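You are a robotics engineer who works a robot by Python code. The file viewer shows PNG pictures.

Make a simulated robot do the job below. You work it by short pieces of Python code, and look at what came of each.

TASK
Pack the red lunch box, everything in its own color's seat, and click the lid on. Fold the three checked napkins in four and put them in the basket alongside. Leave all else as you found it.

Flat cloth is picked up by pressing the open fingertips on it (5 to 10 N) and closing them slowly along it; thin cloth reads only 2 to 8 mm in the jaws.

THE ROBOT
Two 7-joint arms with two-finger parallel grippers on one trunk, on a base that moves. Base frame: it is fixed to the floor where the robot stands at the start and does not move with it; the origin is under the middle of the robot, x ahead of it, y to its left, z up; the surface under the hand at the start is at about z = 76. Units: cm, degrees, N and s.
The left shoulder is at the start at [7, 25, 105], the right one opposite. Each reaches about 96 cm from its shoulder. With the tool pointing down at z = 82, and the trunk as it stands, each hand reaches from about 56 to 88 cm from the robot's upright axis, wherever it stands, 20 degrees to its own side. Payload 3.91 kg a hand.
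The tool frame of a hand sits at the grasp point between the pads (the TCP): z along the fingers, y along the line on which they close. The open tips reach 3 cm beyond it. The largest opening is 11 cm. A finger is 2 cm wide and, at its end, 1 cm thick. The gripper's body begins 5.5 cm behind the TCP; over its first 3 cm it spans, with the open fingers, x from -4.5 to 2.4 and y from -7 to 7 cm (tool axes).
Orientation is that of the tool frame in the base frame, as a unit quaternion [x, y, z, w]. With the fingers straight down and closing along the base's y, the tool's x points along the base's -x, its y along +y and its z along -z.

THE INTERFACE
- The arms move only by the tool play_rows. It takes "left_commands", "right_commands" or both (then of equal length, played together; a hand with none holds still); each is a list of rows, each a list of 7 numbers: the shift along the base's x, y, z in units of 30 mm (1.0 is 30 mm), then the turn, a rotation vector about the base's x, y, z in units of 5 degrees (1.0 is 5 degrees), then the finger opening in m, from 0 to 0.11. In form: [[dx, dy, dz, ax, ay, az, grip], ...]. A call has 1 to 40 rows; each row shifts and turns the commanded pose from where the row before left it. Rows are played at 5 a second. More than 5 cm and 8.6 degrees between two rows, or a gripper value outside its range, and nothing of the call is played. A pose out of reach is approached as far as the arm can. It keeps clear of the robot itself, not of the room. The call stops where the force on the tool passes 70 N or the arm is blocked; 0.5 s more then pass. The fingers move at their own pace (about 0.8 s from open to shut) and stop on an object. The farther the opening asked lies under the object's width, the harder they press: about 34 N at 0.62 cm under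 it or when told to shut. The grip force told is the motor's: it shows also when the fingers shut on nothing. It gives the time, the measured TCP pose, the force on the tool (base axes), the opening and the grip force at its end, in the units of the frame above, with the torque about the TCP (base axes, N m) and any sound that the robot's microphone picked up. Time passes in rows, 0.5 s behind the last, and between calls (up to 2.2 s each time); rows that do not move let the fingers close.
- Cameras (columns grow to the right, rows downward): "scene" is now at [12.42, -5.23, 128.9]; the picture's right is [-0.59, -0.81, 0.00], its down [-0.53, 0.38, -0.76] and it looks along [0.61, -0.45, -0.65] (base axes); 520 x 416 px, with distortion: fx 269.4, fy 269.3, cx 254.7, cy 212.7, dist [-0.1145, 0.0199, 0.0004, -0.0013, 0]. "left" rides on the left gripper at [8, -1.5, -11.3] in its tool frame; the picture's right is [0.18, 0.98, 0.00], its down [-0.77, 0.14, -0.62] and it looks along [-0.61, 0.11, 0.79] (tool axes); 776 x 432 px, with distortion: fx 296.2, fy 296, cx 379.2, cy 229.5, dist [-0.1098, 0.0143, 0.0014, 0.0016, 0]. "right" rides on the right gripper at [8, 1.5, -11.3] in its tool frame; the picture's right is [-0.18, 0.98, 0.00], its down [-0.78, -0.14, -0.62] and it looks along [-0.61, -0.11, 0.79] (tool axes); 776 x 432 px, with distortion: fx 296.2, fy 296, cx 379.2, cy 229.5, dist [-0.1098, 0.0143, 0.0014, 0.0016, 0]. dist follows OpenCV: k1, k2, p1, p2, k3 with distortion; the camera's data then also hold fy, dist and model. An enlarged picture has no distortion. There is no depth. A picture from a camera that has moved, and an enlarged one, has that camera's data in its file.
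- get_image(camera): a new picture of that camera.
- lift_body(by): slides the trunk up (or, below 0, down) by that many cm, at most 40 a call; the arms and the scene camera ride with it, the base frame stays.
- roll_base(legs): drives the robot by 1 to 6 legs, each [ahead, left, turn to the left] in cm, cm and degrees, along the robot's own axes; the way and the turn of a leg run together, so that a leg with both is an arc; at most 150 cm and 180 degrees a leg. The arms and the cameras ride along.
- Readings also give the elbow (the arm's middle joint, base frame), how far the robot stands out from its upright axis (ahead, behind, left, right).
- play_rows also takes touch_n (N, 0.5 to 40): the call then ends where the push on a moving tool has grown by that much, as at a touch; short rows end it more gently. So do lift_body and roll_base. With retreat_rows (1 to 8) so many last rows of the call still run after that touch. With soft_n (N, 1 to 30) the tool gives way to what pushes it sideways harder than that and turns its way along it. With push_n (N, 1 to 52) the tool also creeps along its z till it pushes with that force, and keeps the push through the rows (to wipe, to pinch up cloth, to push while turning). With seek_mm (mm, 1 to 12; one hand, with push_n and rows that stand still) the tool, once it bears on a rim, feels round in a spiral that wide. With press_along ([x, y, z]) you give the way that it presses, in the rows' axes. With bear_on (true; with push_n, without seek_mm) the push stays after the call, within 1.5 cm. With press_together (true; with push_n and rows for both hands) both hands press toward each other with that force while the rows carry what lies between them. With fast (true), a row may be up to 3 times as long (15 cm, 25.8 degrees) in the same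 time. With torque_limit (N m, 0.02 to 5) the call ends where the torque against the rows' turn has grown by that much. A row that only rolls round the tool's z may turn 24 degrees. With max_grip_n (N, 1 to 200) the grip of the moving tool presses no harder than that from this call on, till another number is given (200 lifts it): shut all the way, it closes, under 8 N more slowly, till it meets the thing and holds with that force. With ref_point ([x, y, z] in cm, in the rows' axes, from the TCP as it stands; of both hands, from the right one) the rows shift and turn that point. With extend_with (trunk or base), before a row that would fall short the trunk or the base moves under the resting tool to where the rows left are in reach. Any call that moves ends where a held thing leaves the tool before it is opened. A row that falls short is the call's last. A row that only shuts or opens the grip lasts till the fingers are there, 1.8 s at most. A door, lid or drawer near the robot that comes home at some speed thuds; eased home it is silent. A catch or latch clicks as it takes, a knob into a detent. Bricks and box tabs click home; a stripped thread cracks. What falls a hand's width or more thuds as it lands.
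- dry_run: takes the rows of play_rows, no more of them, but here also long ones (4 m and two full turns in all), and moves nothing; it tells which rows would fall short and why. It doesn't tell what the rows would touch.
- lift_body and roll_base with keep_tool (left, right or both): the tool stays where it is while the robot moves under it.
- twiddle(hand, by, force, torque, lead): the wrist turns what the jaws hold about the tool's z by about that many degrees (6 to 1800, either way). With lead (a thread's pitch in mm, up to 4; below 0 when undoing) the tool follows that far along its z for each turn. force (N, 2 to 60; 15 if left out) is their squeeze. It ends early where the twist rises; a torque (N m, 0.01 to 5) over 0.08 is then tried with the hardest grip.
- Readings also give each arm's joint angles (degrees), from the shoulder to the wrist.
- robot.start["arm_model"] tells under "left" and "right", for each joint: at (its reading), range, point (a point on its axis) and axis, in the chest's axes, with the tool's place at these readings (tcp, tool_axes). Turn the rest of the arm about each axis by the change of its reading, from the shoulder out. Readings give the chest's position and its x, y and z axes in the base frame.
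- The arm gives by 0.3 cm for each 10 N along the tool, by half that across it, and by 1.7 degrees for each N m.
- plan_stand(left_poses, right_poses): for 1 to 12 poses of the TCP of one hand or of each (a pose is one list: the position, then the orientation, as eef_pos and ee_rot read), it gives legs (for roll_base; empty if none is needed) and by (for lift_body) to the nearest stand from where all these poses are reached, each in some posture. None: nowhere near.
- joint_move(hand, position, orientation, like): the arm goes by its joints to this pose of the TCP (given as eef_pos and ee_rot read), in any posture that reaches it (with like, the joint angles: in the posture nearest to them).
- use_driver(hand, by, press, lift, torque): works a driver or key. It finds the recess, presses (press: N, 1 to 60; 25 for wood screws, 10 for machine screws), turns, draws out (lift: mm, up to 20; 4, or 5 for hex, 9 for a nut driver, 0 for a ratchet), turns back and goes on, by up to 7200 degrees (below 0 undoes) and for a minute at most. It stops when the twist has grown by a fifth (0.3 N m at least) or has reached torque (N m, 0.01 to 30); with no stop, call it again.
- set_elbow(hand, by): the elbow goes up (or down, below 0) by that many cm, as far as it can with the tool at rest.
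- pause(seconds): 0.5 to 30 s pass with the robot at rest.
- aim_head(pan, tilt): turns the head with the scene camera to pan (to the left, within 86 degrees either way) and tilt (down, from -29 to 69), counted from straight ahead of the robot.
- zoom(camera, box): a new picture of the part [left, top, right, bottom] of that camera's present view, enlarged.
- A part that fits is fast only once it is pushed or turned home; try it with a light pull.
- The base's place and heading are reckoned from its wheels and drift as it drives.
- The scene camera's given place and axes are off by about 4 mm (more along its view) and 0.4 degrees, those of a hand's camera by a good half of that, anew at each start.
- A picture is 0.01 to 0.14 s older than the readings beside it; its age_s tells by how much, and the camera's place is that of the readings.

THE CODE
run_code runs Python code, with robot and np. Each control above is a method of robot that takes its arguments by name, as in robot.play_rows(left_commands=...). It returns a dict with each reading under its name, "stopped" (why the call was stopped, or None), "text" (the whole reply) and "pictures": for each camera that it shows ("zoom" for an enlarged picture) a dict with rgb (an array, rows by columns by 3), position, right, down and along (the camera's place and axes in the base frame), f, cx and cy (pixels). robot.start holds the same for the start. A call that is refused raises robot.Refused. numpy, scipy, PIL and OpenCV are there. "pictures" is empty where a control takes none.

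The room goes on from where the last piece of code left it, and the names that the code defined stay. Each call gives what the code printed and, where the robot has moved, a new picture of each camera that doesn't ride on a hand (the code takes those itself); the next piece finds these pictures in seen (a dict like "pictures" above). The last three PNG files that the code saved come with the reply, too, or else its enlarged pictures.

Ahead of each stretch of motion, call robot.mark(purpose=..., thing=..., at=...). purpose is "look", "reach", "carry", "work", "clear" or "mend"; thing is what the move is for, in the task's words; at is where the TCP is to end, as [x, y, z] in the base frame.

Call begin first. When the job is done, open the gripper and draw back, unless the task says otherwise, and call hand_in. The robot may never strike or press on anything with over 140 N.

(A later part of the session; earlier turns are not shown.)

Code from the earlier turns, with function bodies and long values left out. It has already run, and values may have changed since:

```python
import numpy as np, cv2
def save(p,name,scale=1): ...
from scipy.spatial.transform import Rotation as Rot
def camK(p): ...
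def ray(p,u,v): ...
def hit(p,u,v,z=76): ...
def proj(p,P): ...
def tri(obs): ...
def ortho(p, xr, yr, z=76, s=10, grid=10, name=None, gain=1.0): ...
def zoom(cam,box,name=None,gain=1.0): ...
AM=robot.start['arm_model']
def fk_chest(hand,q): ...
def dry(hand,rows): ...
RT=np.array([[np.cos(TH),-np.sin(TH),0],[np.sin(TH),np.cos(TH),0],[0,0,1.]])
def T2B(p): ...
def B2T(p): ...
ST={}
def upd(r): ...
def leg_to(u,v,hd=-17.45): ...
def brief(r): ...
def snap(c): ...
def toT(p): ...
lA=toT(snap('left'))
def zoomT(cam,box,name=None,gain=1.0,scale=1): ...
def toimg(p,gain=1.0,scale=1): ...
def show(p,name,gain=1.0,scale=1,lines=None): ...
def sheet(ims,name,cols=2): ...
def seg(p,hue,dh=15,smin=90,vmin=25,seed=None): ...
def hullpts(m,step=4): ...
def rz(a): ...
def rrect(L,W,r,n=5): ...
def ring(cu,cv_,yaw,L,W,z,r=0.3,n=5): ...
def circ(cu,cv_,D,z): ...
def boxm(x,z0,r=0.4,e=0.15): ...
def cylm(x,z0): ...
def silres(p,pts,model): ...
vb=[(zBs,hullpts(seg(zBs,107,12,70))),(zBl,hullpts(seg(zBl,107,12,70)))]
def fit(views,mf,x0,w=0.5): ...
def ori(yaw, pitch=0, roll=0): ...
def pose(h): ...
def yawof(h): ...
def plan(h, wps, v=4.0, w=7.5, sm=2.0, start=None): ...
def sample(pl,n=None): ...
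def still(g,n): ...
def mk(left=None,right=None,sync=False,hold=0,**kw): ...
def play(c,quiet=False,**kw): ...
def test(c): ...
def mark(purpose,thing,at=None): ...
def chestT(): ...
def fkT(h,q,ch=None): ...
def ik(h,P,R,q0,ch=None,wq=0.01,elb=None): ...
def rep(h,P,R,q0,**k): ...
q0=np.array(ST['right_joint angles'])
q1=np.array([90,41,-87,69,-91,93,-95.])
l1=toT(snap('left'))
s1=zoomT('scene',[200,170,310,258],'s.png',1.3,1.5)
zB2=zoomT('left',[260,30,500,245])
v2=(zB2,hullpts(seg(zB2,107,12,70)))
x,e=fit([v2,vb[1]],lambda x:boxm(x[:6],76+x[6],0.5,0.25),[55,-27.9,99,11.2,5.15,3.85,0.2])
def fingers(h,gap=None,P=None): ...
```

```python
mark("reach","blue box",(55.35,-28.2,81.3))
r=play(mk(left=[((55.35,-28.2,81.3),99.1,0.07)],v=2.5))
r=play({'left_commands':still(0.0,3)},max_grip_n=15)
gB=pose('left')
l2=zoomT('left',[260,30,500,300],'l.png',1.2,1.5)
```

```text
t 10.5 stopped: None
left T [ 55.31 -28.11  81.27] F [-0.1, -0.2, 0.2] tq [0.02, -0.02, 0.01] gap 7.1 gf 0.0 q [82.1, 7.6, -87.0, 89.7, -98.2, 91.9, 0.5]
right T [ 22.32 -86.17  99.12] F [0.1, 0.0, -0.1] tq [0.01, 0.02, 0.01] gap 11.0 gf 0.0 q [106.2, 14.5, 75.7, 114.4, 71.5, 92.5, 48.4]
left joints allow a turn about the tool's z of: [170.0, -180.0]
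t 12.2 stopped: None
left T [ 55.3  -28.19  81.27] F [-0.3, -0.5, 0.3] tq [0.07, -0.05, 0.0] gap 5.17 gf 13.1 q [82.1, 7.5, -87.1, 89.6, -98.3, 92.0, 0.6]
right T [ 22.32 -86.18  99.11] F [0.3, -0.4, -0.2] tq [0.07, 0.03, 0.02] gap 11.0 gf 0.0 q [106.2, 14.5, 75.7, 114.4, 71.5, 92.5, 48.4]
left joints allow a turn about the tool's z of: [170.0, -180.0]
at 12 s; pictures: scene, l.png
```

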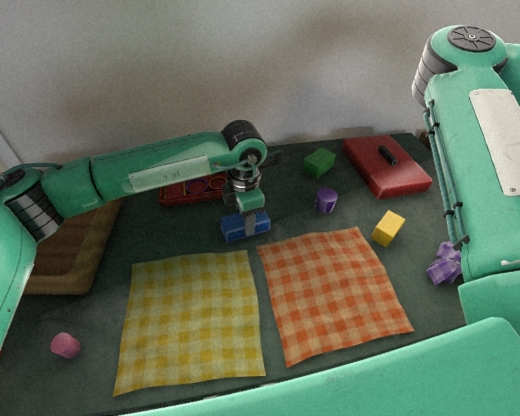

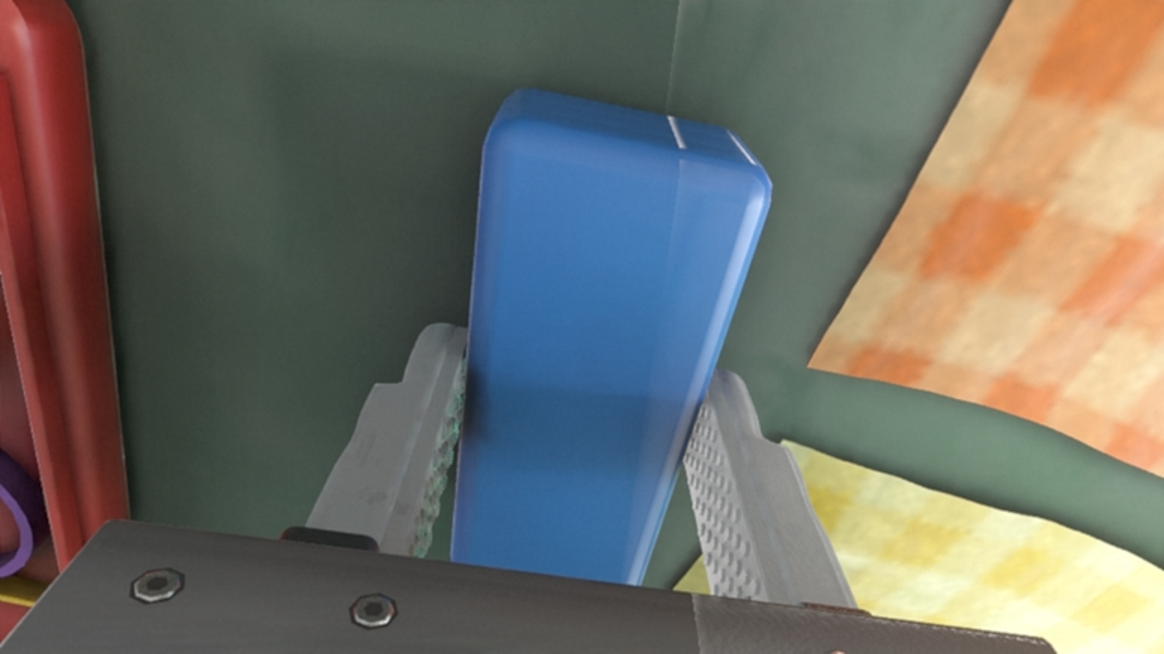

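```python
mark("carry","blue box",(80.5,-14.8,85.2))
c=mk(left=[((55.6,-28.0,86.5),None,None,3),((68,-21,87.5),94),((79,-15.5,86.8),90),((80.5,-14.8,85.2),90,None,2)])
if test(c): r=play(c)
l3=zoomT('left',[230,0,530,290],'l.png',1.3,2)
s3=zoomT('scene',[150,140,250,220],'s.png',1.4,2)
print(pose('left'),yawof('left'))
```

```text
12 rows: every row is in reach
t 15.2 stopped: None
left T [ 80.57 -14.78  85.16] F [0.0, 0.2, -1.8] tq [-0.04, -0.01, 0.01] gap 5.17 gf 13.3 q [88.1, 1.2, -84.6, 34.3, -95.2, 91.2, -57.1]
right T [ 22.33 -86.17  99.12] F [0.7, 0.0, -0.2] tq [0.02, 0.09, 0.01] gap 11.0 gf 0.0 q [106.2, 14.6, 75.7, 114.4, 71.5, 92.5, 48.3]
left joints allow a turn about the tool's z of: [110.0, -230.0]
(array([ 80.56985585, -14.77940556,  85.16      ]), array([[ 0.00357138, -0.99998735, -0.00354189],
       [-0.99998195, -0.0035542 , -0.00484418],
       [ 0.00483153,  0.00355913, -0.99998199]])) 90.20364241837807
at 15 s; pictures: scene, l.png, s.png
```

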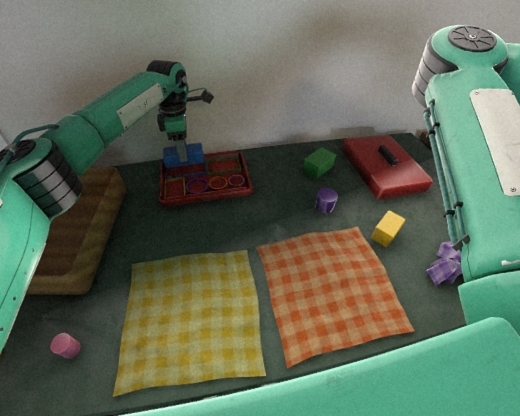

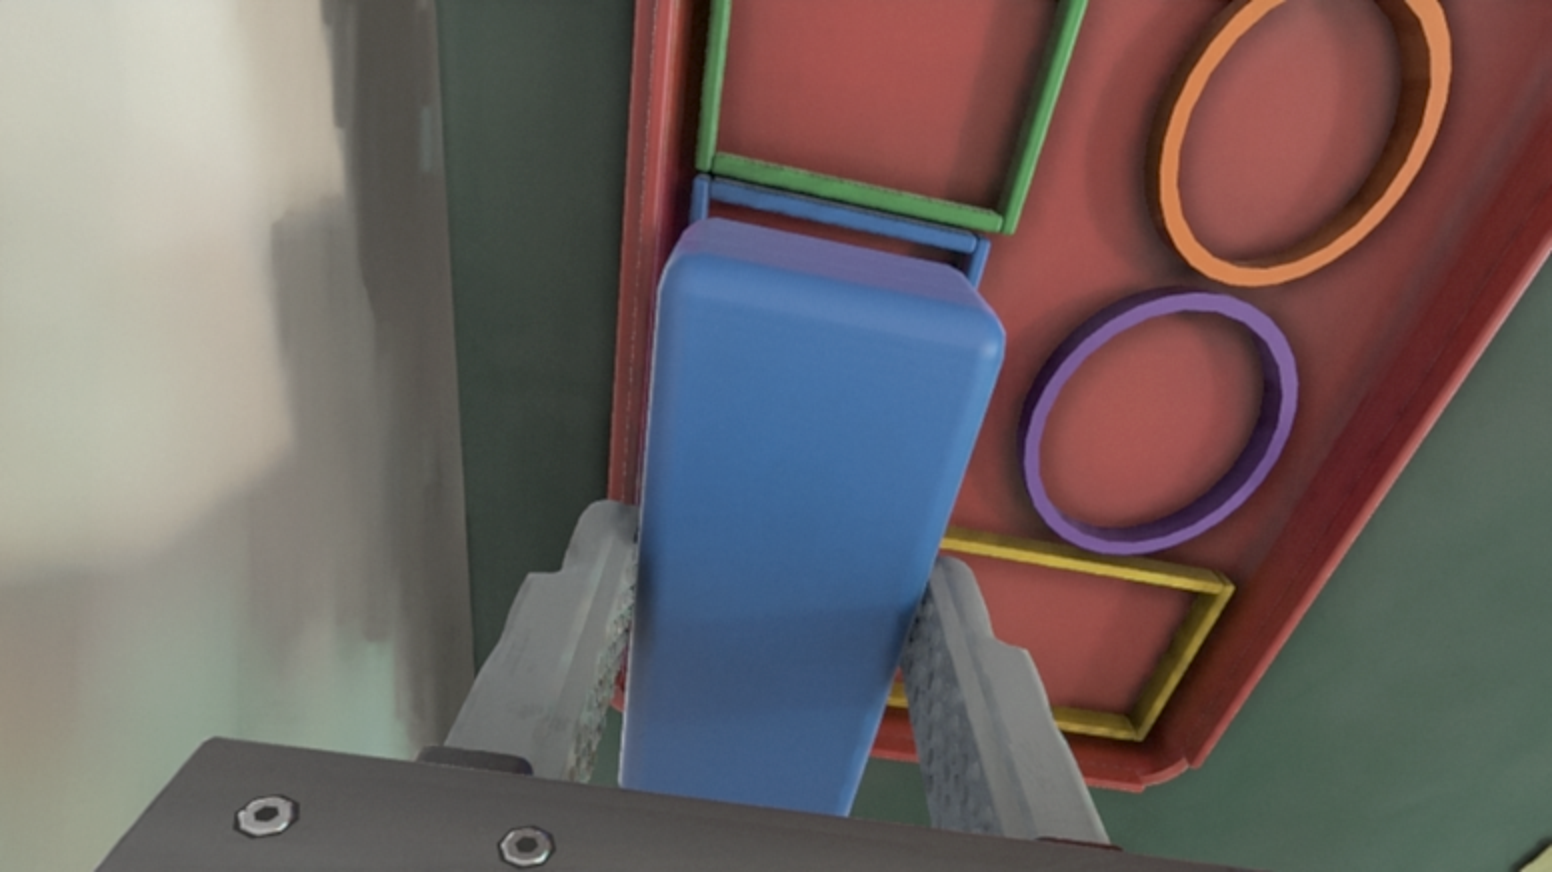

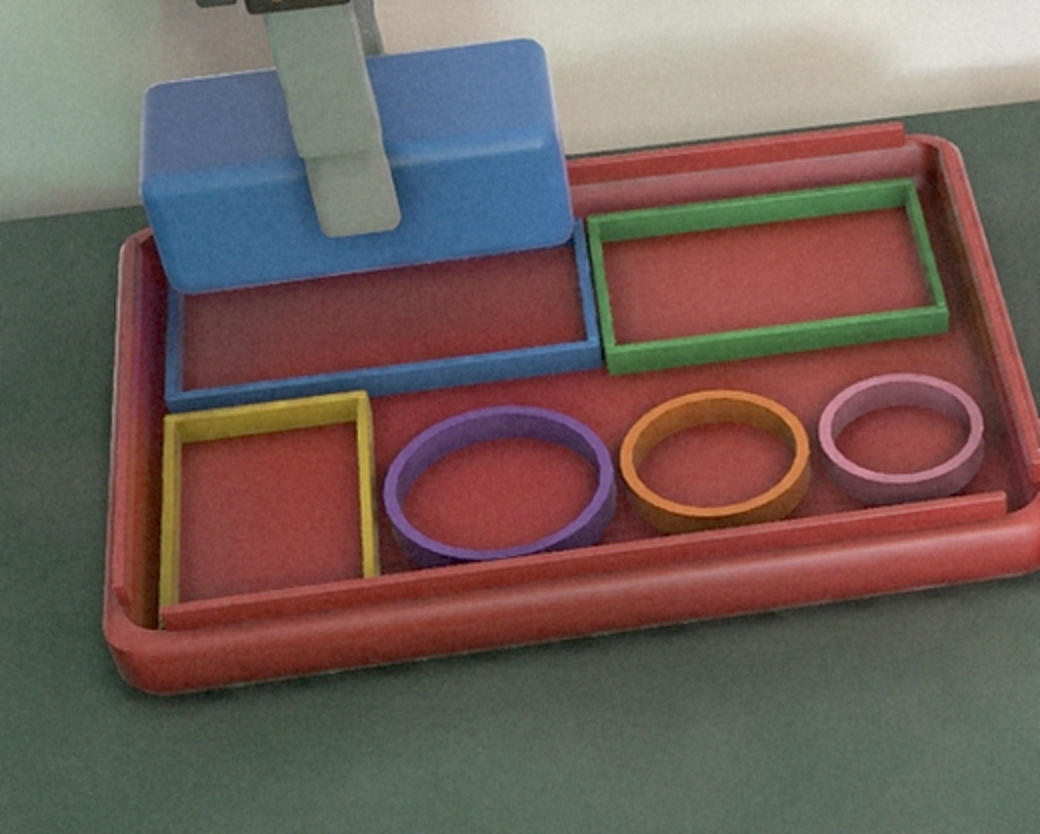

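```python
def h2(p,u,v,z,s=2): return hit(p,(u+.5)/s-.5,(v+.5)/s-.5,z)
print('cam',l3['position'].round(2))
for z in(77.2,77.5):
    print('seat inner corners',h2(l3,709,197,z).round(2),h2(l3,973,251,z).round(2),'yellow',h2(l3,1222,590,z).round(2),h2(l3,1134,720,z).round(2))
zb_=75.8+85.16-81.27
print('item bottom edge',h2(l3,730,220,zb_+.2).round(2),h2(l3,945,264,zb_+.2).round(2))
print('item sides',[h2(l3,u,v,zb_+3.5).round(2) for u,v in[(657,300),(619,770),(1003,360),(856,800)]])
lf=toT(snap('left'))
ortho(lf,(62,90),(-38,-2),z=77.4,s=28,grid=2,name='o.png',gain=1.4)
ortho(s3,(62,90),(-38,-2),z=77.4,s=28,grid=2,name='o2.png',gain=1.4)
print('scene: item bottom front',h2(s3,195,293,zb_).round(2),h2(s3,555,247,zb_).round(2))
```

```text
cam [ 82.11 -22.71  96.55]
seat inner corners [ 83.01 -20.57  77.2 ] [ 77.39 -20.6   77.2 ] yellow [ 67.97 -13.96  77.2 ] [68.31 -9.24 77.2 ]
seat inner corners [ 83.  -20.6  77.5] [ 77.46 -20.64  77.5 ] yellow [ 68.19 -14.1   77.5 ] [68.52 -9.45 77.5 ]
item bottom edge [ 82.47 -20.59  79.89] [ 78.48 -20.6   79.89]
item sides [array([ 83.33, -19.78,  83.19]), array([ 83.3 , -10.04,  83.19]), array([ 77.89, -19.89,  83.19]), array([ 77.86, -10.05,  83.19])]
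scene: item bottom front [78.25 -9.88 79.69] [ 78.28 -19.83  79.69]
at 15 s; pictures: o.png, o2.png
```

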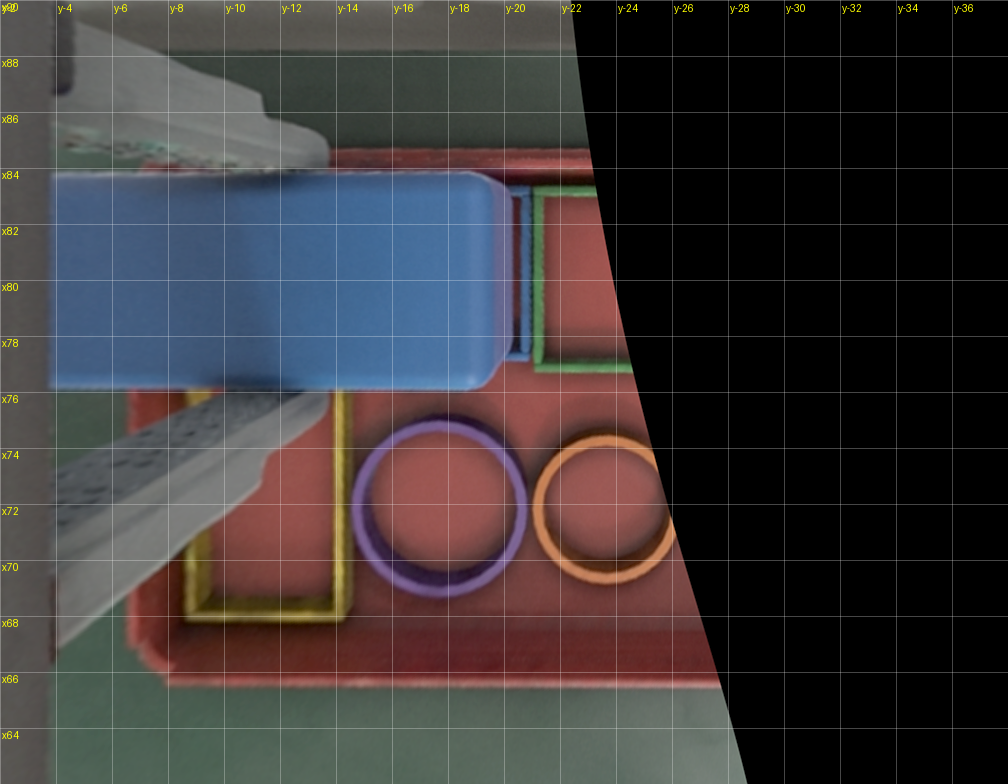

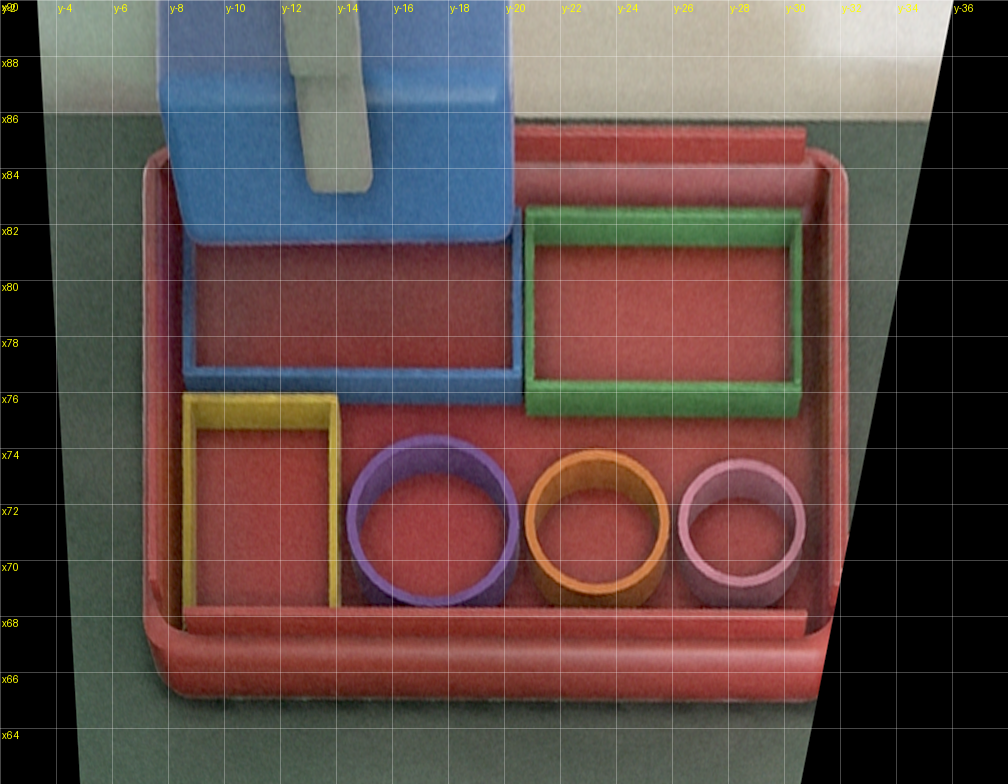

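```python
mark("carry","blue box",(80.15,-14.53,81.9))
c=mk(left=[((80.15,-14.53,84.3),90,None,0.8),((80.15,-14.53,82.6),None,None,0.5),((80.15,-14.53,81.3),None,None,0.25)],sm=1)
r=play(c,touch_n=4)
l3=zoomT('left',[230,0,530,290],'l.png',1.3,2)
s3=zoomT('scene',[150,140,250,220],'s.png',1.4,2)
```

```text
t 17.8 stopped: stopped in row 10 (left hand): the force on the tool changed by as much as was asked; the commanded pose now lies on the row's line, as far along as the tool got
left T [ 80.13 -14.47  81.86] F [0.0, 0.0, -1.9] tq [-0.03, -0.02, 0.01] gap 5.17 gf 13.0 q [85.6, 2.5, -85.6, 36.9, -96.2, 88.7, -56.1]
right T [ 22.33 -86.18  99.11] F [-0.1, -0.1, -0.3] tq [0.03, -0.02, 0.01] gap 11.0 gf 0.0 q [106.2, 14.6, 75.7, 114.4, 71.5, 92.5, 48.3]
left joints allow a turn about the tool's z of: [110.0, -230.0]
stopped in row 10 (left hand): the force on the tool changed by as much as was asked; the commanded pose now lies on the row's line, as far along as the tool got
at 18 s; pictures: scene, l.png, s.png
```

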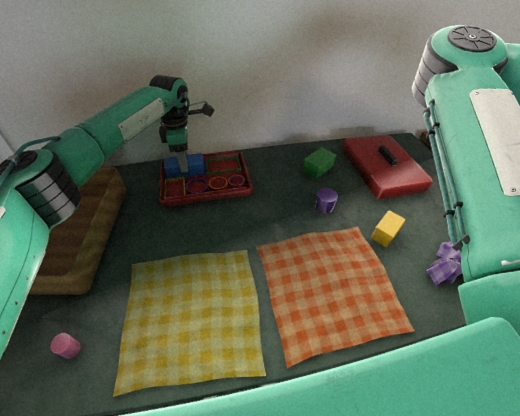

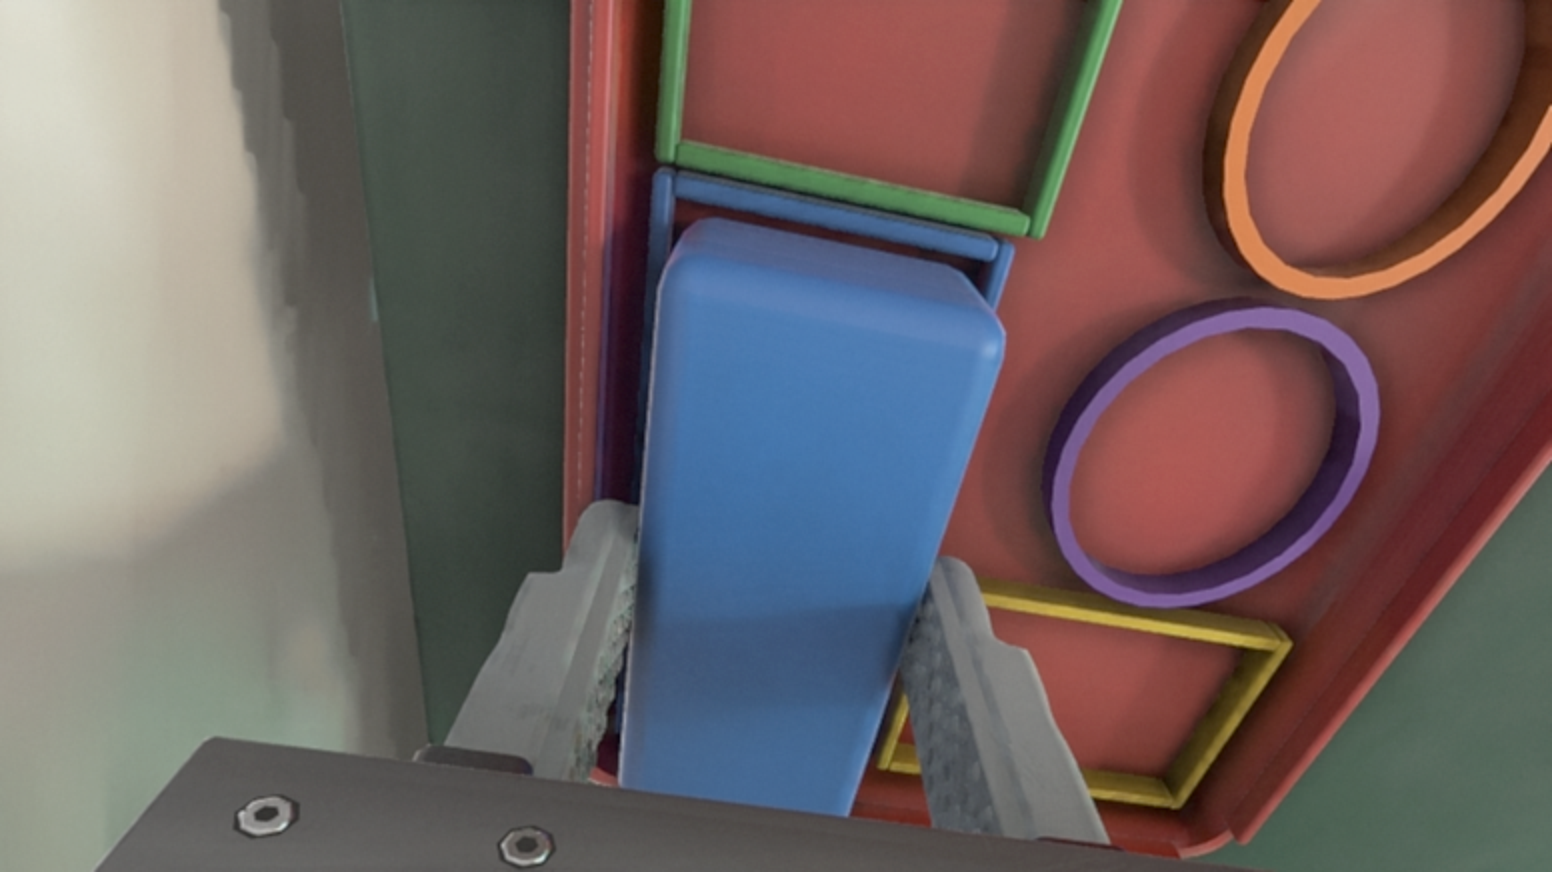

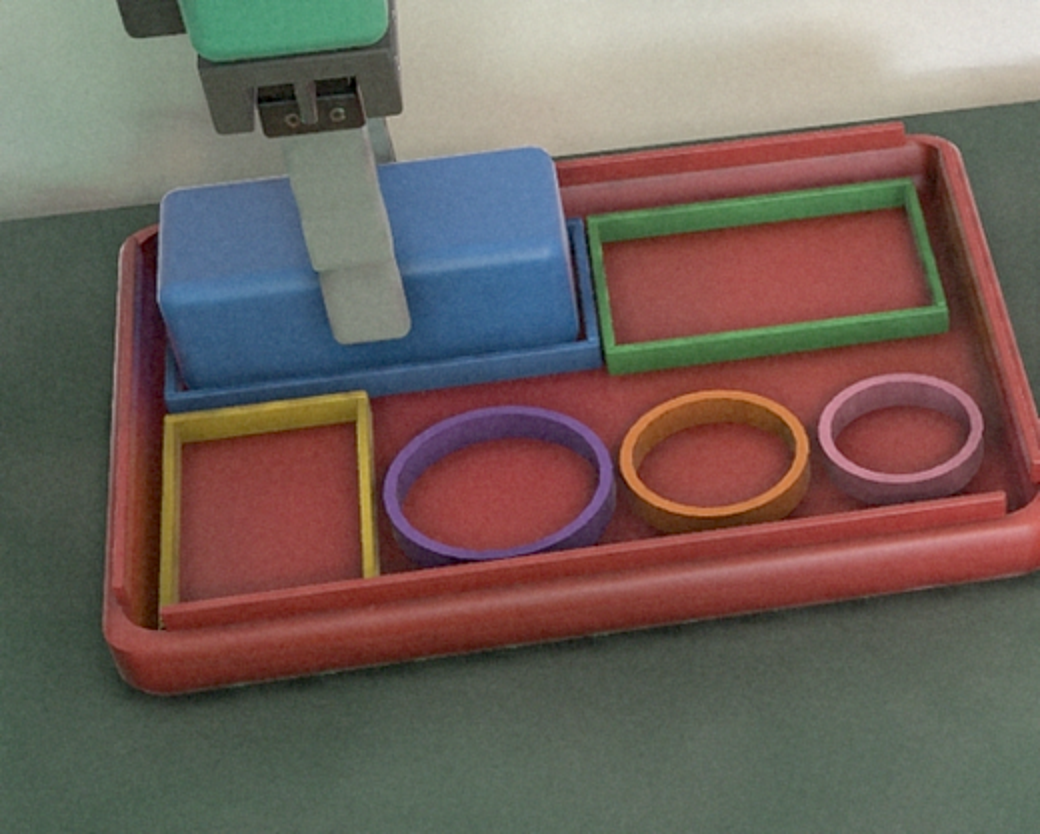

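```python
mark("clear","blue box",(80.13,-14.47,86))
r=play({'left_commands':still(0.064,2)},quiet=True)
c=mk(left=[((80.1,-14.5,86.5),None,None,2.5),((72,-10,91.5),),((40,20,91.5),None,0.07),((34.1,25.3,86),90)],v=4.6)
mark("reach","orange can",(34.1,25.3,86))
if test(c): r=play(c)
l4=zoomT('left',[260,30,500,245],'l.png',1.2,1.5)
s3=zoomT('scene',[150,140,260,220],'s.png',1.4,2)
```

```text
18 rows: every row is in reach
t 23.1 stopped: None
left T [34.04 25.34 86.03] F [0.0, 0.2, 0.0] tq [-0.03, -0.01, 0.01] gap 6.97 gf 0.0 q [82.2, 101.2, -82.7, 135.4, -89.1, 88.5, -56.2]
right T [ 22.33 -86.02  99.21] F [-0.1, -0.1, -0.3] tq [0.02, -0.02, 0.01] gap 11.0 gf 0.1 q [106.0, 14.4, 75.8, 114.3, 71.6, 92.5, 48.7]
left joints allow a turn about the tool's z of: [110.0, -220.0]
at 23 s; pictures: scene, l.png, s.png
```

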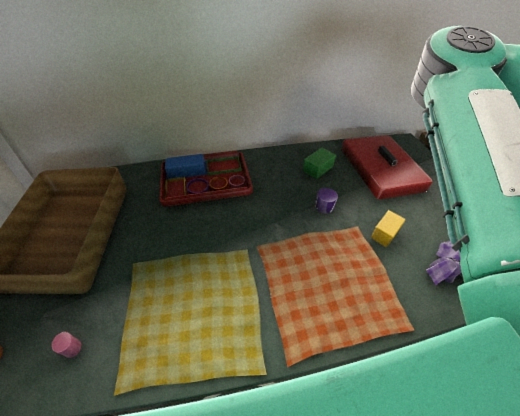

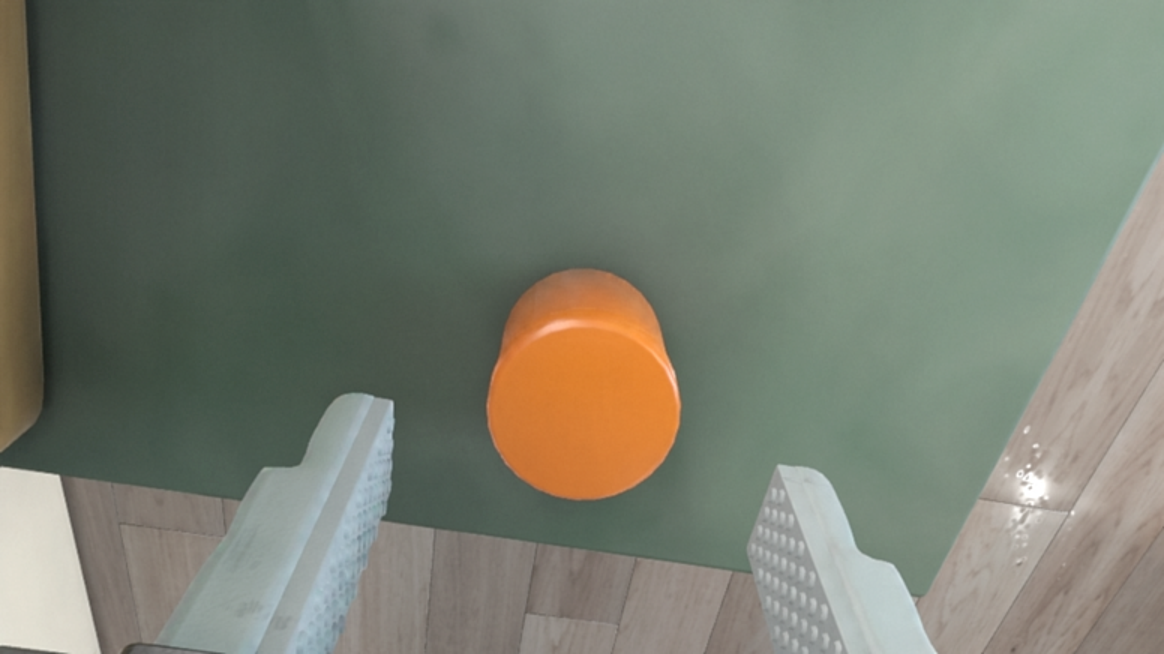

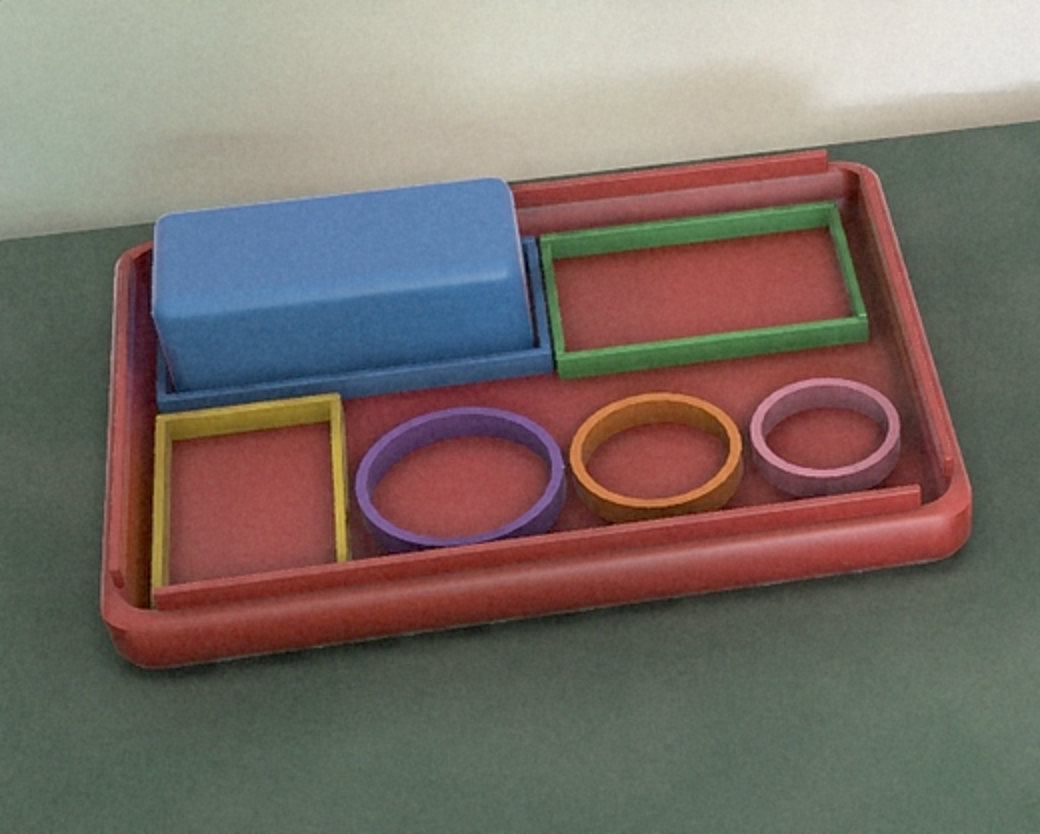

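```python
tg=np.array([66,-56,93.]); Rg=ori(-56.8)
ql,e=ik('right',tg,Rg,[90,41,-87,69,-91,93,-95]); print(ql.round(),e)
mark("reach","green box",tg)
try:
    r=robot.joint_move(hand='right',position=[float(x) for x in T2B(tg)],orientation=[float(x) for x in Rot.from_matrix(RT@Rg).as_quat()],like=[float(x) for x in ql]); brief(r)
except robot.Refused as e: print('REF',e)
r1=toT(snap('right')); save(r1,'r.png',2)
```

```text
[ 94.  51. -85.  85. -88.  98. -89.] 0.006432379147762945
REF it found no way there; nothing moved
at 23 s; pictures: scene, r.png
```

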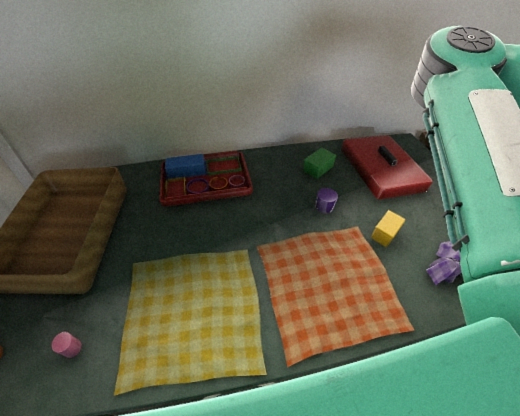

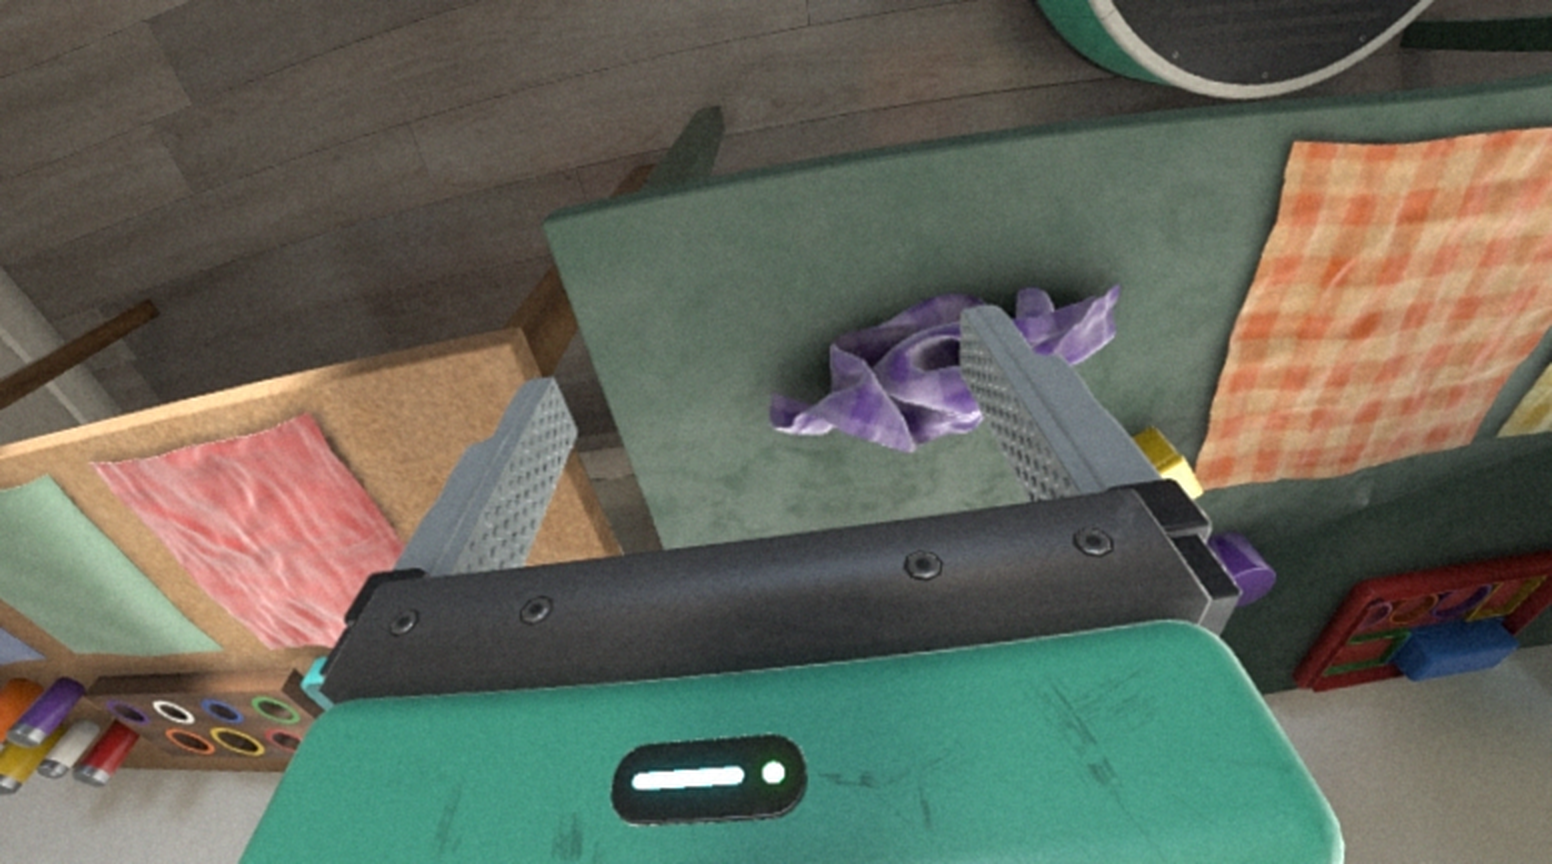

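```python
from scipy.optimize import minimize
ch=chestT()
q0=np.array(ST['right_joint angles']); tg=np.array([73.6,-54,89.]); q1,e=ik('right',tg,ori(-56.8),[90,41,-87,69,-91,93,-95]); print(q1.round())
rg=np.array(AM['right']['range'])
def path_eval(qs,n=8):
    out=[]
    for a,b in zip(qs[:-1],qs[1:]):
        seg_=[fkT('right',a+(b-a)*s,ch) for s in np.linspace(0,1,n+1)]
        out.append(seg_)
    return out
def cost(qm):
    c=0
    for sg in path_eval([q0,qm,q1],6):
        P=np.array([s[0] for s in sg]);E=np.array([s[2][3] for s in sg]);W=np.array([s[2][5] for s in sg])
        c+=np.linalg.norm(np.diff(P,axis=0),axis=1).sum()+0.3*np.linalg.norm(np.diff(E,axis=0),axis=1).sum()
        c+=20*sum(Rot.from_matrix(a[1]@b[1].T).magnitude() for a,b in zip(sg[:-1],sg[1:]))*0.3
        c+=5*(np.maximum(0,P[:,0]-76)**2).sum()+5*(np.maximum(0,W[:,0]-77)**2).sum()+5*(np.maximum(0,95-E[:,2])**2).sum()+5*(np.maximum(0,min(P[0,2],P[-1,2])-1-P[:,2])**2).sum()+5*(np.maximum(0,89-P[:,2])**2).sum()
        d=P[-1]-P[0]; dev=np.linalg.norm(np.cross(P-P[0],d/np.linalg.norm(d)),axis=1)
        c+=2*(np.maximum(0,dev-13)**2).sum()
    return c
best=[]
for qi in([80,40,0,45,0,110,0],[80,60,-10,35,-10,110,-40]):
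    s=minimize(cost,np.array(qi,float),method='L-BFGS-B',bounds=[(a+4,b-4) for a,b in rg],options=dict(maxiter=40,eps=0.1)); best.append((s.fun,s.x)); print(s.fun,s.x.round())
qm=min(best,key=lambda a:a[0])[1]
for sg in path_eval([q0,qm,q1],6):
    for P,R,pts in sg: print('tcp',P.round(0),'z',R[:,2].round(2),'elbow',pts[3].round(0),'wrist',pts[5].round(0))
    print()
```

```text
[ 91.  40. -87.  67. -91.  94. -96.]
172.66634981593467 [ 48.  63.  19.  51.  28. 111.  -2.]
173.2131830073665 [ 48.  63.  21.  51.  24. 111. -36.]
tcp [ 22. -86.  99.] z [-0. -0. -1.] elbow [ 45. -57. 116.] wrist [ 22. -86. 118.]
tcp [ 17. -90. 104.] z [-0.33 -0.02 -0.94] elbow [ 44. -62. 110.] wrist [ 23. -90. 122.]
tcp [ 15. -93. 111.] z [-0.65  0.   -0.76] elbow [ 42. -67. 104.] wrist [ 27. -93. 126.]
tcp [ 15. -95. 118.] z [-0.89  0.08 -0.44] elbow [ 38. -71. 100.] wrist [ 32. -96. 127.]
tcp [ 19. -95. 123.] z [-0.98  0.21 -0.05] elbow [ 33. -75.  97.] wrist [ 38. -99. 124.]
tcp [ 25. -95. 126.] z [-0.86  0.38  0.34] elbow [ 28. -78.  95.] wrist [  42. -103.  119.]
tcp [ 32. -96. 124.] z [-0.56  0.55  0.61] elbow [ 22. -81.  95.] wrist [  42. -107.  112.]

tcp [ 32. -96. 124.] z [-0.56  0.55  0.61] elbow [ 22. -81.  95.] wrist [  42. -107.  112.]
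tcp [ 46. -86. 124.] z [-0.33  0.74  0.59] elbow [ 26. -79.  95.] wrist [  52. -100.  112.]
tcp [ 57. -73. 119.] z [-0.16  0.92  0.34] elbow [ 29. -78.  96.] wrist [ 60. -91. 113.]
tcp [ 64. -62. 111.] z [-0.1   0.99 -0.06] elbow [ 33. -76.  98.] wrist [ 66. -81. 112.]
tcp [ 69. -55. 102.] z [-0.1   0.86 -0.51] elbow [ 36. -74. 100.] wrist [ 71. -71. 112.]
tcp [ 71. -52.  94.] z [-0.09  0.5  -0.86] elbow [ 38. -71. 103.] wrist [ 73. -62. 110.]
tcp [ 74. -54.  89.] z [ 0.  0. -1.] elbow [ 40. -69. 106.] wrist [ 74. -54. 108.]
at 23 s; pictures: none, as the robot has not moved
```

```python
for yaw in(-56.8,123.2):
    q1,e=ik('right',tg,ori(yaw),[91,40,-87,67,89,-94,84 if yaw<0 else -96]); print(q1.round(),e)
    best=[]
    for qi in([80,40,0,45,80,0,50],[70,70,-10,45,80,-30,40]):
        s=minimize(cost,np.array(qi,float),method='L-BFGS-B',bounds=[(a+4,b-4) for a,b in rg],options=dict(maxiter=40,eps=0.1)); best.append((s.fun,s.x)); print(s.fun,s.x.round())
    qm=min(best,key=lambda a:a[0])[1]
    if yaw<0: qmA,q1A=qm.copy(),q1.copy()
    for sg in path_eval([q0,qm,q1],6):
        for P,R,pts in sg: print('tcp',P.round(0),'z',R[:,2].round(2),'elbow',pts[3].round(0),'wrist',pts[5].round(0))
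        print()
```

```text
[ 91.  40. -87.  68.  89. -94.  84.] 0.00031524356336255316
216.245134186432 [ 40.  71.  52.  24. 144. -89.  51.]
216.24045946584502 [ 40.  71.  49.  25. 148. -86.  56.]
tcp [ 22. -86.  99.] z [-0. -0. -1.] elbow [ 45. -57. 116.] wrist [ 22. -86. 118.]
tcp [  18. -104.  105.] z [-0.36 -0.58 -0.73] elbow [ 44. -63. 109.] wrist [ 25. -93. 119.]
tcp [  20. -117.  116.] z [-0.42 -0.9  -0.13] elbow [ 40. -68. 102.] wrist [  28. -100.  118.]
tcp [  28. -122.  124.] z [-0.18 -0.87  0.46] elbow [ 35. -73.  98.] wrist [  31. -105.  116.]
tcp [  35. -122.  126.] z [ 0.17 -0.58  0.8 ] elbow [ 29. -77.  95.] wrist [  32. -111.  111.]
tcp [  38. -119.  123.] z [ 0.41 -0.18  0.89] elbow [ 23. -81.  95.] wrist [  30. -115.  106.]
tcp [  34. -115.  118.] z [0.49 0.2  0.85] elbow [ 17. -83.  97.] wrist [  25. -119.  102.]

tcp [  34. -115.  118.] z [0.49 0.2  0.85] elbow [ 17. -83.  97.] wrist [  25. -119.  102.]
tcp [  49. -106.  115.] z [0.68 0.45 0.58] elbow [ 21. -82.  96.] wrist [  36. -115.  104.]
tcp [ 62. -93. 111.] z [0.69 0.7  0.2 ] elbow [ 26. -80.  96.] wrist [  49. -107.  107.]
tcp [ 70. -80. 106.] z [ 0.54  0.82 -0.21] elbow [ 30. -78.  97.] wrist [ 60. -95. 110.]
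tcp [ 74. -67. 100.] z [ 0.31  0.73 -0.61] elbow [ 34. -75.  99.] wrist [ 68. -81. 112.]
tcp [ 75. -58.  94.] z [ 0.1   0.44 -0.89] elbow [ 37. -72. 102.] wrist [ 73. -66. 111.]
tcp [ 74. -54.  89.] z [ 0.  0. -1.] elbow [ 40. -69. 106.] wrist [ 74. -54. 108.]

[ 91.  40. -87.  68.  89. -94. -96.] 0.00031580050314753615
221.02326312616844 [  44.   67.   51.   32.  158. -110.   24.]
219.30834787728693 [ 44.  68.  46.  29. 160. -99. -33.]
tcp [ 22. -86.  99.] z [-0. -0. -1.] elbow [ 45. -57. 116.] wrist [ 22. -86. 118.]
tcp [  18. -104.  106.] z [-0.35 -0.62 -0.7 ] elbow [ 44. -62. 109.] wrist [ 25. -93. 120.]
tcp [  21. -116.  119.] z [-0.4  -0.92 -0.04] elbow [ 41. -68. 103.] wrist [ 28. -99. 119.]
tcp [  28. -119.  128.] z [-0.17 -0.8   0.58] elbow [ 36. -73.  99.] wrist [  32. -104.  117.]
tcp [  35. -117.  131.] z [ 0.1  -0.41  0.91] elbow [ 31. -77.  96.] wrist [  33. -109.  113.]
tcp [  37. -113.  126.] z [0.23 0.05 0.97] elbow [ 25. -80.  95.] wrist [  33. -114.  108.]
tcp [  32. -109.  120.] z [0.2  0.44 0.88] elbow [ 19. -83.  96.] wrist [  28. -118.  103.]

tcp [  32. -109.  120.] z [0.2  0.44 0.88] elbow [ 19. -83.  96.] wrist [  28. -118.  103.]
tcp [  48. -100.  118.] z [0.42 0.65 0.63] elbow [ 23. -81.  96.] wrist [  40. -112.  106.]
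tcp [ 60. -88. 114.] z [0.47 0.84 0.26] elbow [ 27. -79.  96.] wrist [  51. -104.  109.]
tcp [ 69. -75. 108.] z [ 0.37  0.91 -0.17] elbow [ 31. -77.  98.] wrist [ 62. -92. 112.]
tcp [ 73. -64. 102.] z [ 0.2   0.78 -0.59] elbow [ 35. -74. 100.] wrist [ 69. -79. 113.]
tcp [ 74. -57.  95.] z [ 0.06  0.45 -0.89] elbow [ 38. -72. 102.] wrist [ 73. -65. 112.]
tcp [ 74. -54.  89.] z [-0. -0. -1.] elbow [ 40. -69. 106.] wrist [ 74. -54. 108.]
at 23 s; pictures: none, as the robot has not moved
```

```python
sol={}
for yaw in(-56.8,123.2):
    q1,e=ik('right',tg,ori(yaw),[91,40,-87,67,89,-94,84 if yaw<0 else -96]); print(q1.round(),e)
    best=[]
    for qi in([80,40,0,45,0,-100,50],[80,50,20,45,-30,-60,0]):
        s=minimize(cost,np.array(qi,float),method='L-BFGS-B',bounds=[(a+4,b-4) for a,b in rg],options=dict(maxiter=50,eps=0.1)); best.append((s.fun,s.x)); print(s.fun,s.x.round())
    qm=min(best,key=lambda a:a[0])[1]; sol[yaw]=(qm.copy(),q1.copy())
    for sg in path_eval([q0,qm,q1],6):
        for P,R,pts in sg: print('tcp',P.round(0),'z',R[:,2].round(2),'elbow',pts[3].round(0),'wrist',pts[5].round(0))
        print()
```

```text
[ 91.  40. -87.  68.  89. -94.  84.] 0.00031524356336255316
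216.28127290830716 [ 40.  71.  50.  24. 146. -87.  47.]
216.67856070594692 [ 39.  71.  48.  25. 148. -82.  30.]
tcp [ 22. -86.  99.] z [-0. -0. -1.] elbow [ 45. -57. 116.] wrist [ 22. -86. 118.]
tcp [  18. -104.  105.] z [-0.37 -0.57 -0.73] elbow [ 44. -63. 109.] wrist [ 25. -93. 119.]
tcp [  20. -117.  116.] z [-0.43 -0.9  -0.13] elbow [ 40. -68. 102.] wrist [  28. -100.  118.]
tcp [  28. -122.  124.] z [-0.18 -0.87  0.45] elbow [ 35. -73.  98.] wrist [  31. -106.  115.]
tcp [  35. -122.  126.] z [ 0.17 -0.59  0.79] elbow [ 29. -78.  95.] wrist [  32. -111.  111.]
tcp [  38. -119.  122.] z [ 0.42 -0.19  0.89] elbow [ 23. -81.  95.] wrist [  30. -116.  106.]
tcp [  34. -115.  117.] z [0.5  0.2  0.84] elbow [ 17. -83.  97.] wrist [  24. -119.  101.]

tcp [  34. -115.  117.] z [0.5  0.2  0.84] elbow [ 17. -83.  97.] wrist [  24. -119.  101.]
tcp [  49. -106.  115.] z [0.69 0.45 0.56] elbow [ 21. -82.  96.] wrist [  36. -115.  104.]
tcp [ 62. -94. 111.] z [0.7  0.69 0.19] elbow [ 26. -80.  96.] wrist [  49. -107.  107.]
tcp [ 70. -80. 106.] z [ 0.54  0.81 -0.22] elbow [ 30. -78.  97.] wrist [ 60. -95. 110.]
tcp [ 74. -67. 100.] z [ 0.31  0.73 -0.61] elbow [ 34. -75.  99.] wrist [ 68. -81. 112.]
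tcp [ 75. -58.  94.] z [ 0.1   0.44 -0.89] elbow [ 37. -72. 102.] wrist [ 73. -67. 111.]
tcp [ 74. -54.  89.] z [ 0.  0. -1.] elbow [ 40. -69. 106.] wrist [ 74. -54. 108.]

[ 91.  40. -87.  68.  89. -94. -96.] 0.00031580050314753615
219.30521048097887 [ 44.  68.  46.  29. 160. -99. -32.]
219.2783851642362 [  44.   68.   48.   28.  156. -100.  -21.]
tcp [ 22. -86.  99.] z [-0. -0. -1.] elbow [ 45. -57. 116.] wrist [ 22. -86. 118.]
tcp [  18. -104.  106.] z [-0.36 -0.61 -0.71] elbow [ 44. -62. 109.] wrist [ 25. -93. 119.]
tcp [  21. -116.  118.] z [-0.4  -0.91 -0.05] elbow [ 41. -68. 103.] wrist [ 28. -99. 119.]
tcp [  28. -120.  127.] z [-0.17 -0.81  0.57] elbow [ 36. -73.  98.] wrist [  31. -104.  117.]
tcp [  35. -118.  130.] z [ 0.12 -0.42  0.9 ] elbow [ 31. -77.  96.] wrist [  33. -110.  112.]
tcp [  37. -113.  126.] z [0.26 0.04 0.96] elbow [ 24. -80.  95.] wrist [  32. -114.  107.]
tcp [  32. -110.  119.] z [0.24 0.44 0.86] elbow [ 18. -83.  96.] wrist [  27. -118.  102.]

tcp [  32. -110.  119.] z [0.24 0.44 0.86] elbow [ 18. -83.  96.] wrist [  27. -118.  102.]
tcp [  48. -101.  117.] z [0.45 0.65 0.61] elbow [ 23. -81.  96.] wrist [  39. -113.  106.]
tcp [ 60. -89. 113.] z [0.49 0.84 0.24] elbow [ 27. -79.  96.] wrist [  51. -105.  109.]
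tcp [ 69. -76. 108.] z [ 0.39  0.9  -0.19] elbow [ 31. -77.  98.] wrist [ 61. -93. 112.]
tcp [ 73. -65. 101.] z [ 0.21  0.77 -0.6 ] elbow [ 35. -74. 100.] wrist [ 69. -79. 113.]
tcp [ 74. -57.  95.] z [ 0.06  0.45 -0.89] elbow [ 38. -72. 102.] wrist [ 73. -66. 112.]
tcp [ 74. -54.  89.] z [-0. -0. -1.] elbow [ 40. -69. 106.] wrist [ 74. -54. 108.]
at 23 s; pictures: none, as the robot has not moved
```

```python
q1=sol[-56.8][1]
for qm in([80,50,0,45,0,-100,60],[80,50,0,45,0,100,60]):
    print(qm,cost(np.array(qm,float)))
    for sg in path_eval([q0,np.array(qm,float),q1],4):
        for P,R,pts in sg: print('tcp',P.round(0),'z',R[:,2].round(2),'elbow',pts[3].round(0),'wrist',pts[5].round(0))
        print()
```

```text
[80, 50, 0, 45, 0, -100, 60] 6175.389117638478
tcp [ 22. -86.  99.] z [-0. -0. -1.] elbow [ 45. -57. 116.] wrist [ 22. -86. 118.]
tcp [  11. -101.  125.] z [-0.77 -0.6  -0.24] elbow [ 43. -62. 112.] wrist [ 26. -90. 130.]
tcp [  32. -102.  152.] z [-0.15 -0.6   0.78] elbow [ 41. -67. 108.] wrist [ 35. -91. 137.]
tcp [  63. -101.  139.] z [ 0.84 -0.5   0.22] elbow [ 38. -72. 105.] wrist [ 47. -92. 135.]
tcp [  60. -105.  108.] z [ 0.22 -0.44 -0.87] elbow [ 34. -76. 103.] wrist [ 56. -97. 124.]

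tcp [  60. -105.  108.] z [ 0.22 -0.44 -0.87] elbow [ 34. -76. 103.] wrist [ 56. -97. 124.]
tcp [ 70. -93. 110.] z [ 0.38 -0.39 -0.84] elbow [ 36. -74. 103.] wrist [ 63. -85. 126.]
tcp [ 77. -78. 107.] z [ 0.42 -0.25 -0.87] elbow [ 37. -72. 104.] wrist [ 69. -73. 123.]
tcp [ 78. -64.  99.] z [ 0.29 -0.1  -0.95] elbow [ 39. -71. 105.] wrist [ 73. -62. 117.]
tcp [ 74. -54.  89.] z [ 0.  0. -1.] elbow [ 40. -69. 106.] wrist [ 74. -54. 108.]

[80, 50, 0, 45, 0, 100, 60] 3917.047280964739
tcp [ 22. -86.  99.] z [-0. -0. -1.] elbow [ 45. -57. 116.] wrist [ 22. -86. 118.]
tcp [ 16. -91. 114.] z [-0.52 -0.07 -0.85] elbow [ 43. -62. 112.] wrist [ 26. -90. 130.]
tcp [ 18. -90. 129.] z [-0.93  0.02 -0.38] elbow [ 41. -67. 108.] wrist [ 35. -91. 137.]
tcp [ 30. -86. 140.] z [-0.92  0.3   0.25] elbow [ 38. -72. 105.] wrist [ 47. -92. 135.]
tcp [ 48. -85. 136.] z [-0.42  0.63  0.65] elbow [ 34. -76. 103.] wrist [ 56. -97. 124.]

tcp [ 48. -85. 136.] z [-0.42  0.63  0.65] elbow [ 34. -76. 103.] wrist [ 56. -97. 124.]
tcp [ 64. -82. 144.] z [0.06 0.17 0.98] elbow [ 36. -74. 103.] wrist [ 63. -85. 126.]
tcp [ 84. -73. 134.] z [0.81 0.03 0.58] elbow [ 37. -72. 104.] wrist [ 69. -73. 123.]
tcp [ 90. -60. 109.] z [ 0.9   0.14 -0.42] elbow [ 39. -71. 105.] wrist [ 73. -62. 117.]
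tcp [ 74. -54.  89.] z [ 0.  0. -1.] elbow [ 40. -69. 106.] wrist [ 74. -54. 108.]
at 23 s; pictures: none, as the robot has not moved
```

```python
def jm(h,q):
    P,R,_=fkT(h,q)
    return robot.joint_move(hand=h,position=[float(x) for x in T2B(P)],orientation=[float(x) for x in Rot.from_matrix(RT@R).as_quat()],like=[float(x) for x in q])
qm=np.array([48,63,19,51,27,109,-20.]); tg=np.array([73.7,-54.1,88.5]); q1,e=ik('right',tg,ori(-56.8),[90,41,-87,69,-91,93,-95])
mark("reach","green box",tg)
try:
    r=jm('right',qm); brief(r)
    r=robot.joint_move(hand='right',position=[float(x) for x in T2B(tg)],orientation=[float(x) for x in Rot.from_matrix(RT@ori(-56.8)).as_quat()],like=[float(x) for x in q1]); brief(r)
except robot.Refused as e: print('REF',e)
r1=toT(snap('right')); save(r1,'r.png',2)
```

```text
REF it found no way there; nothing moved
at 23 s; pictures: scene, r.png
```

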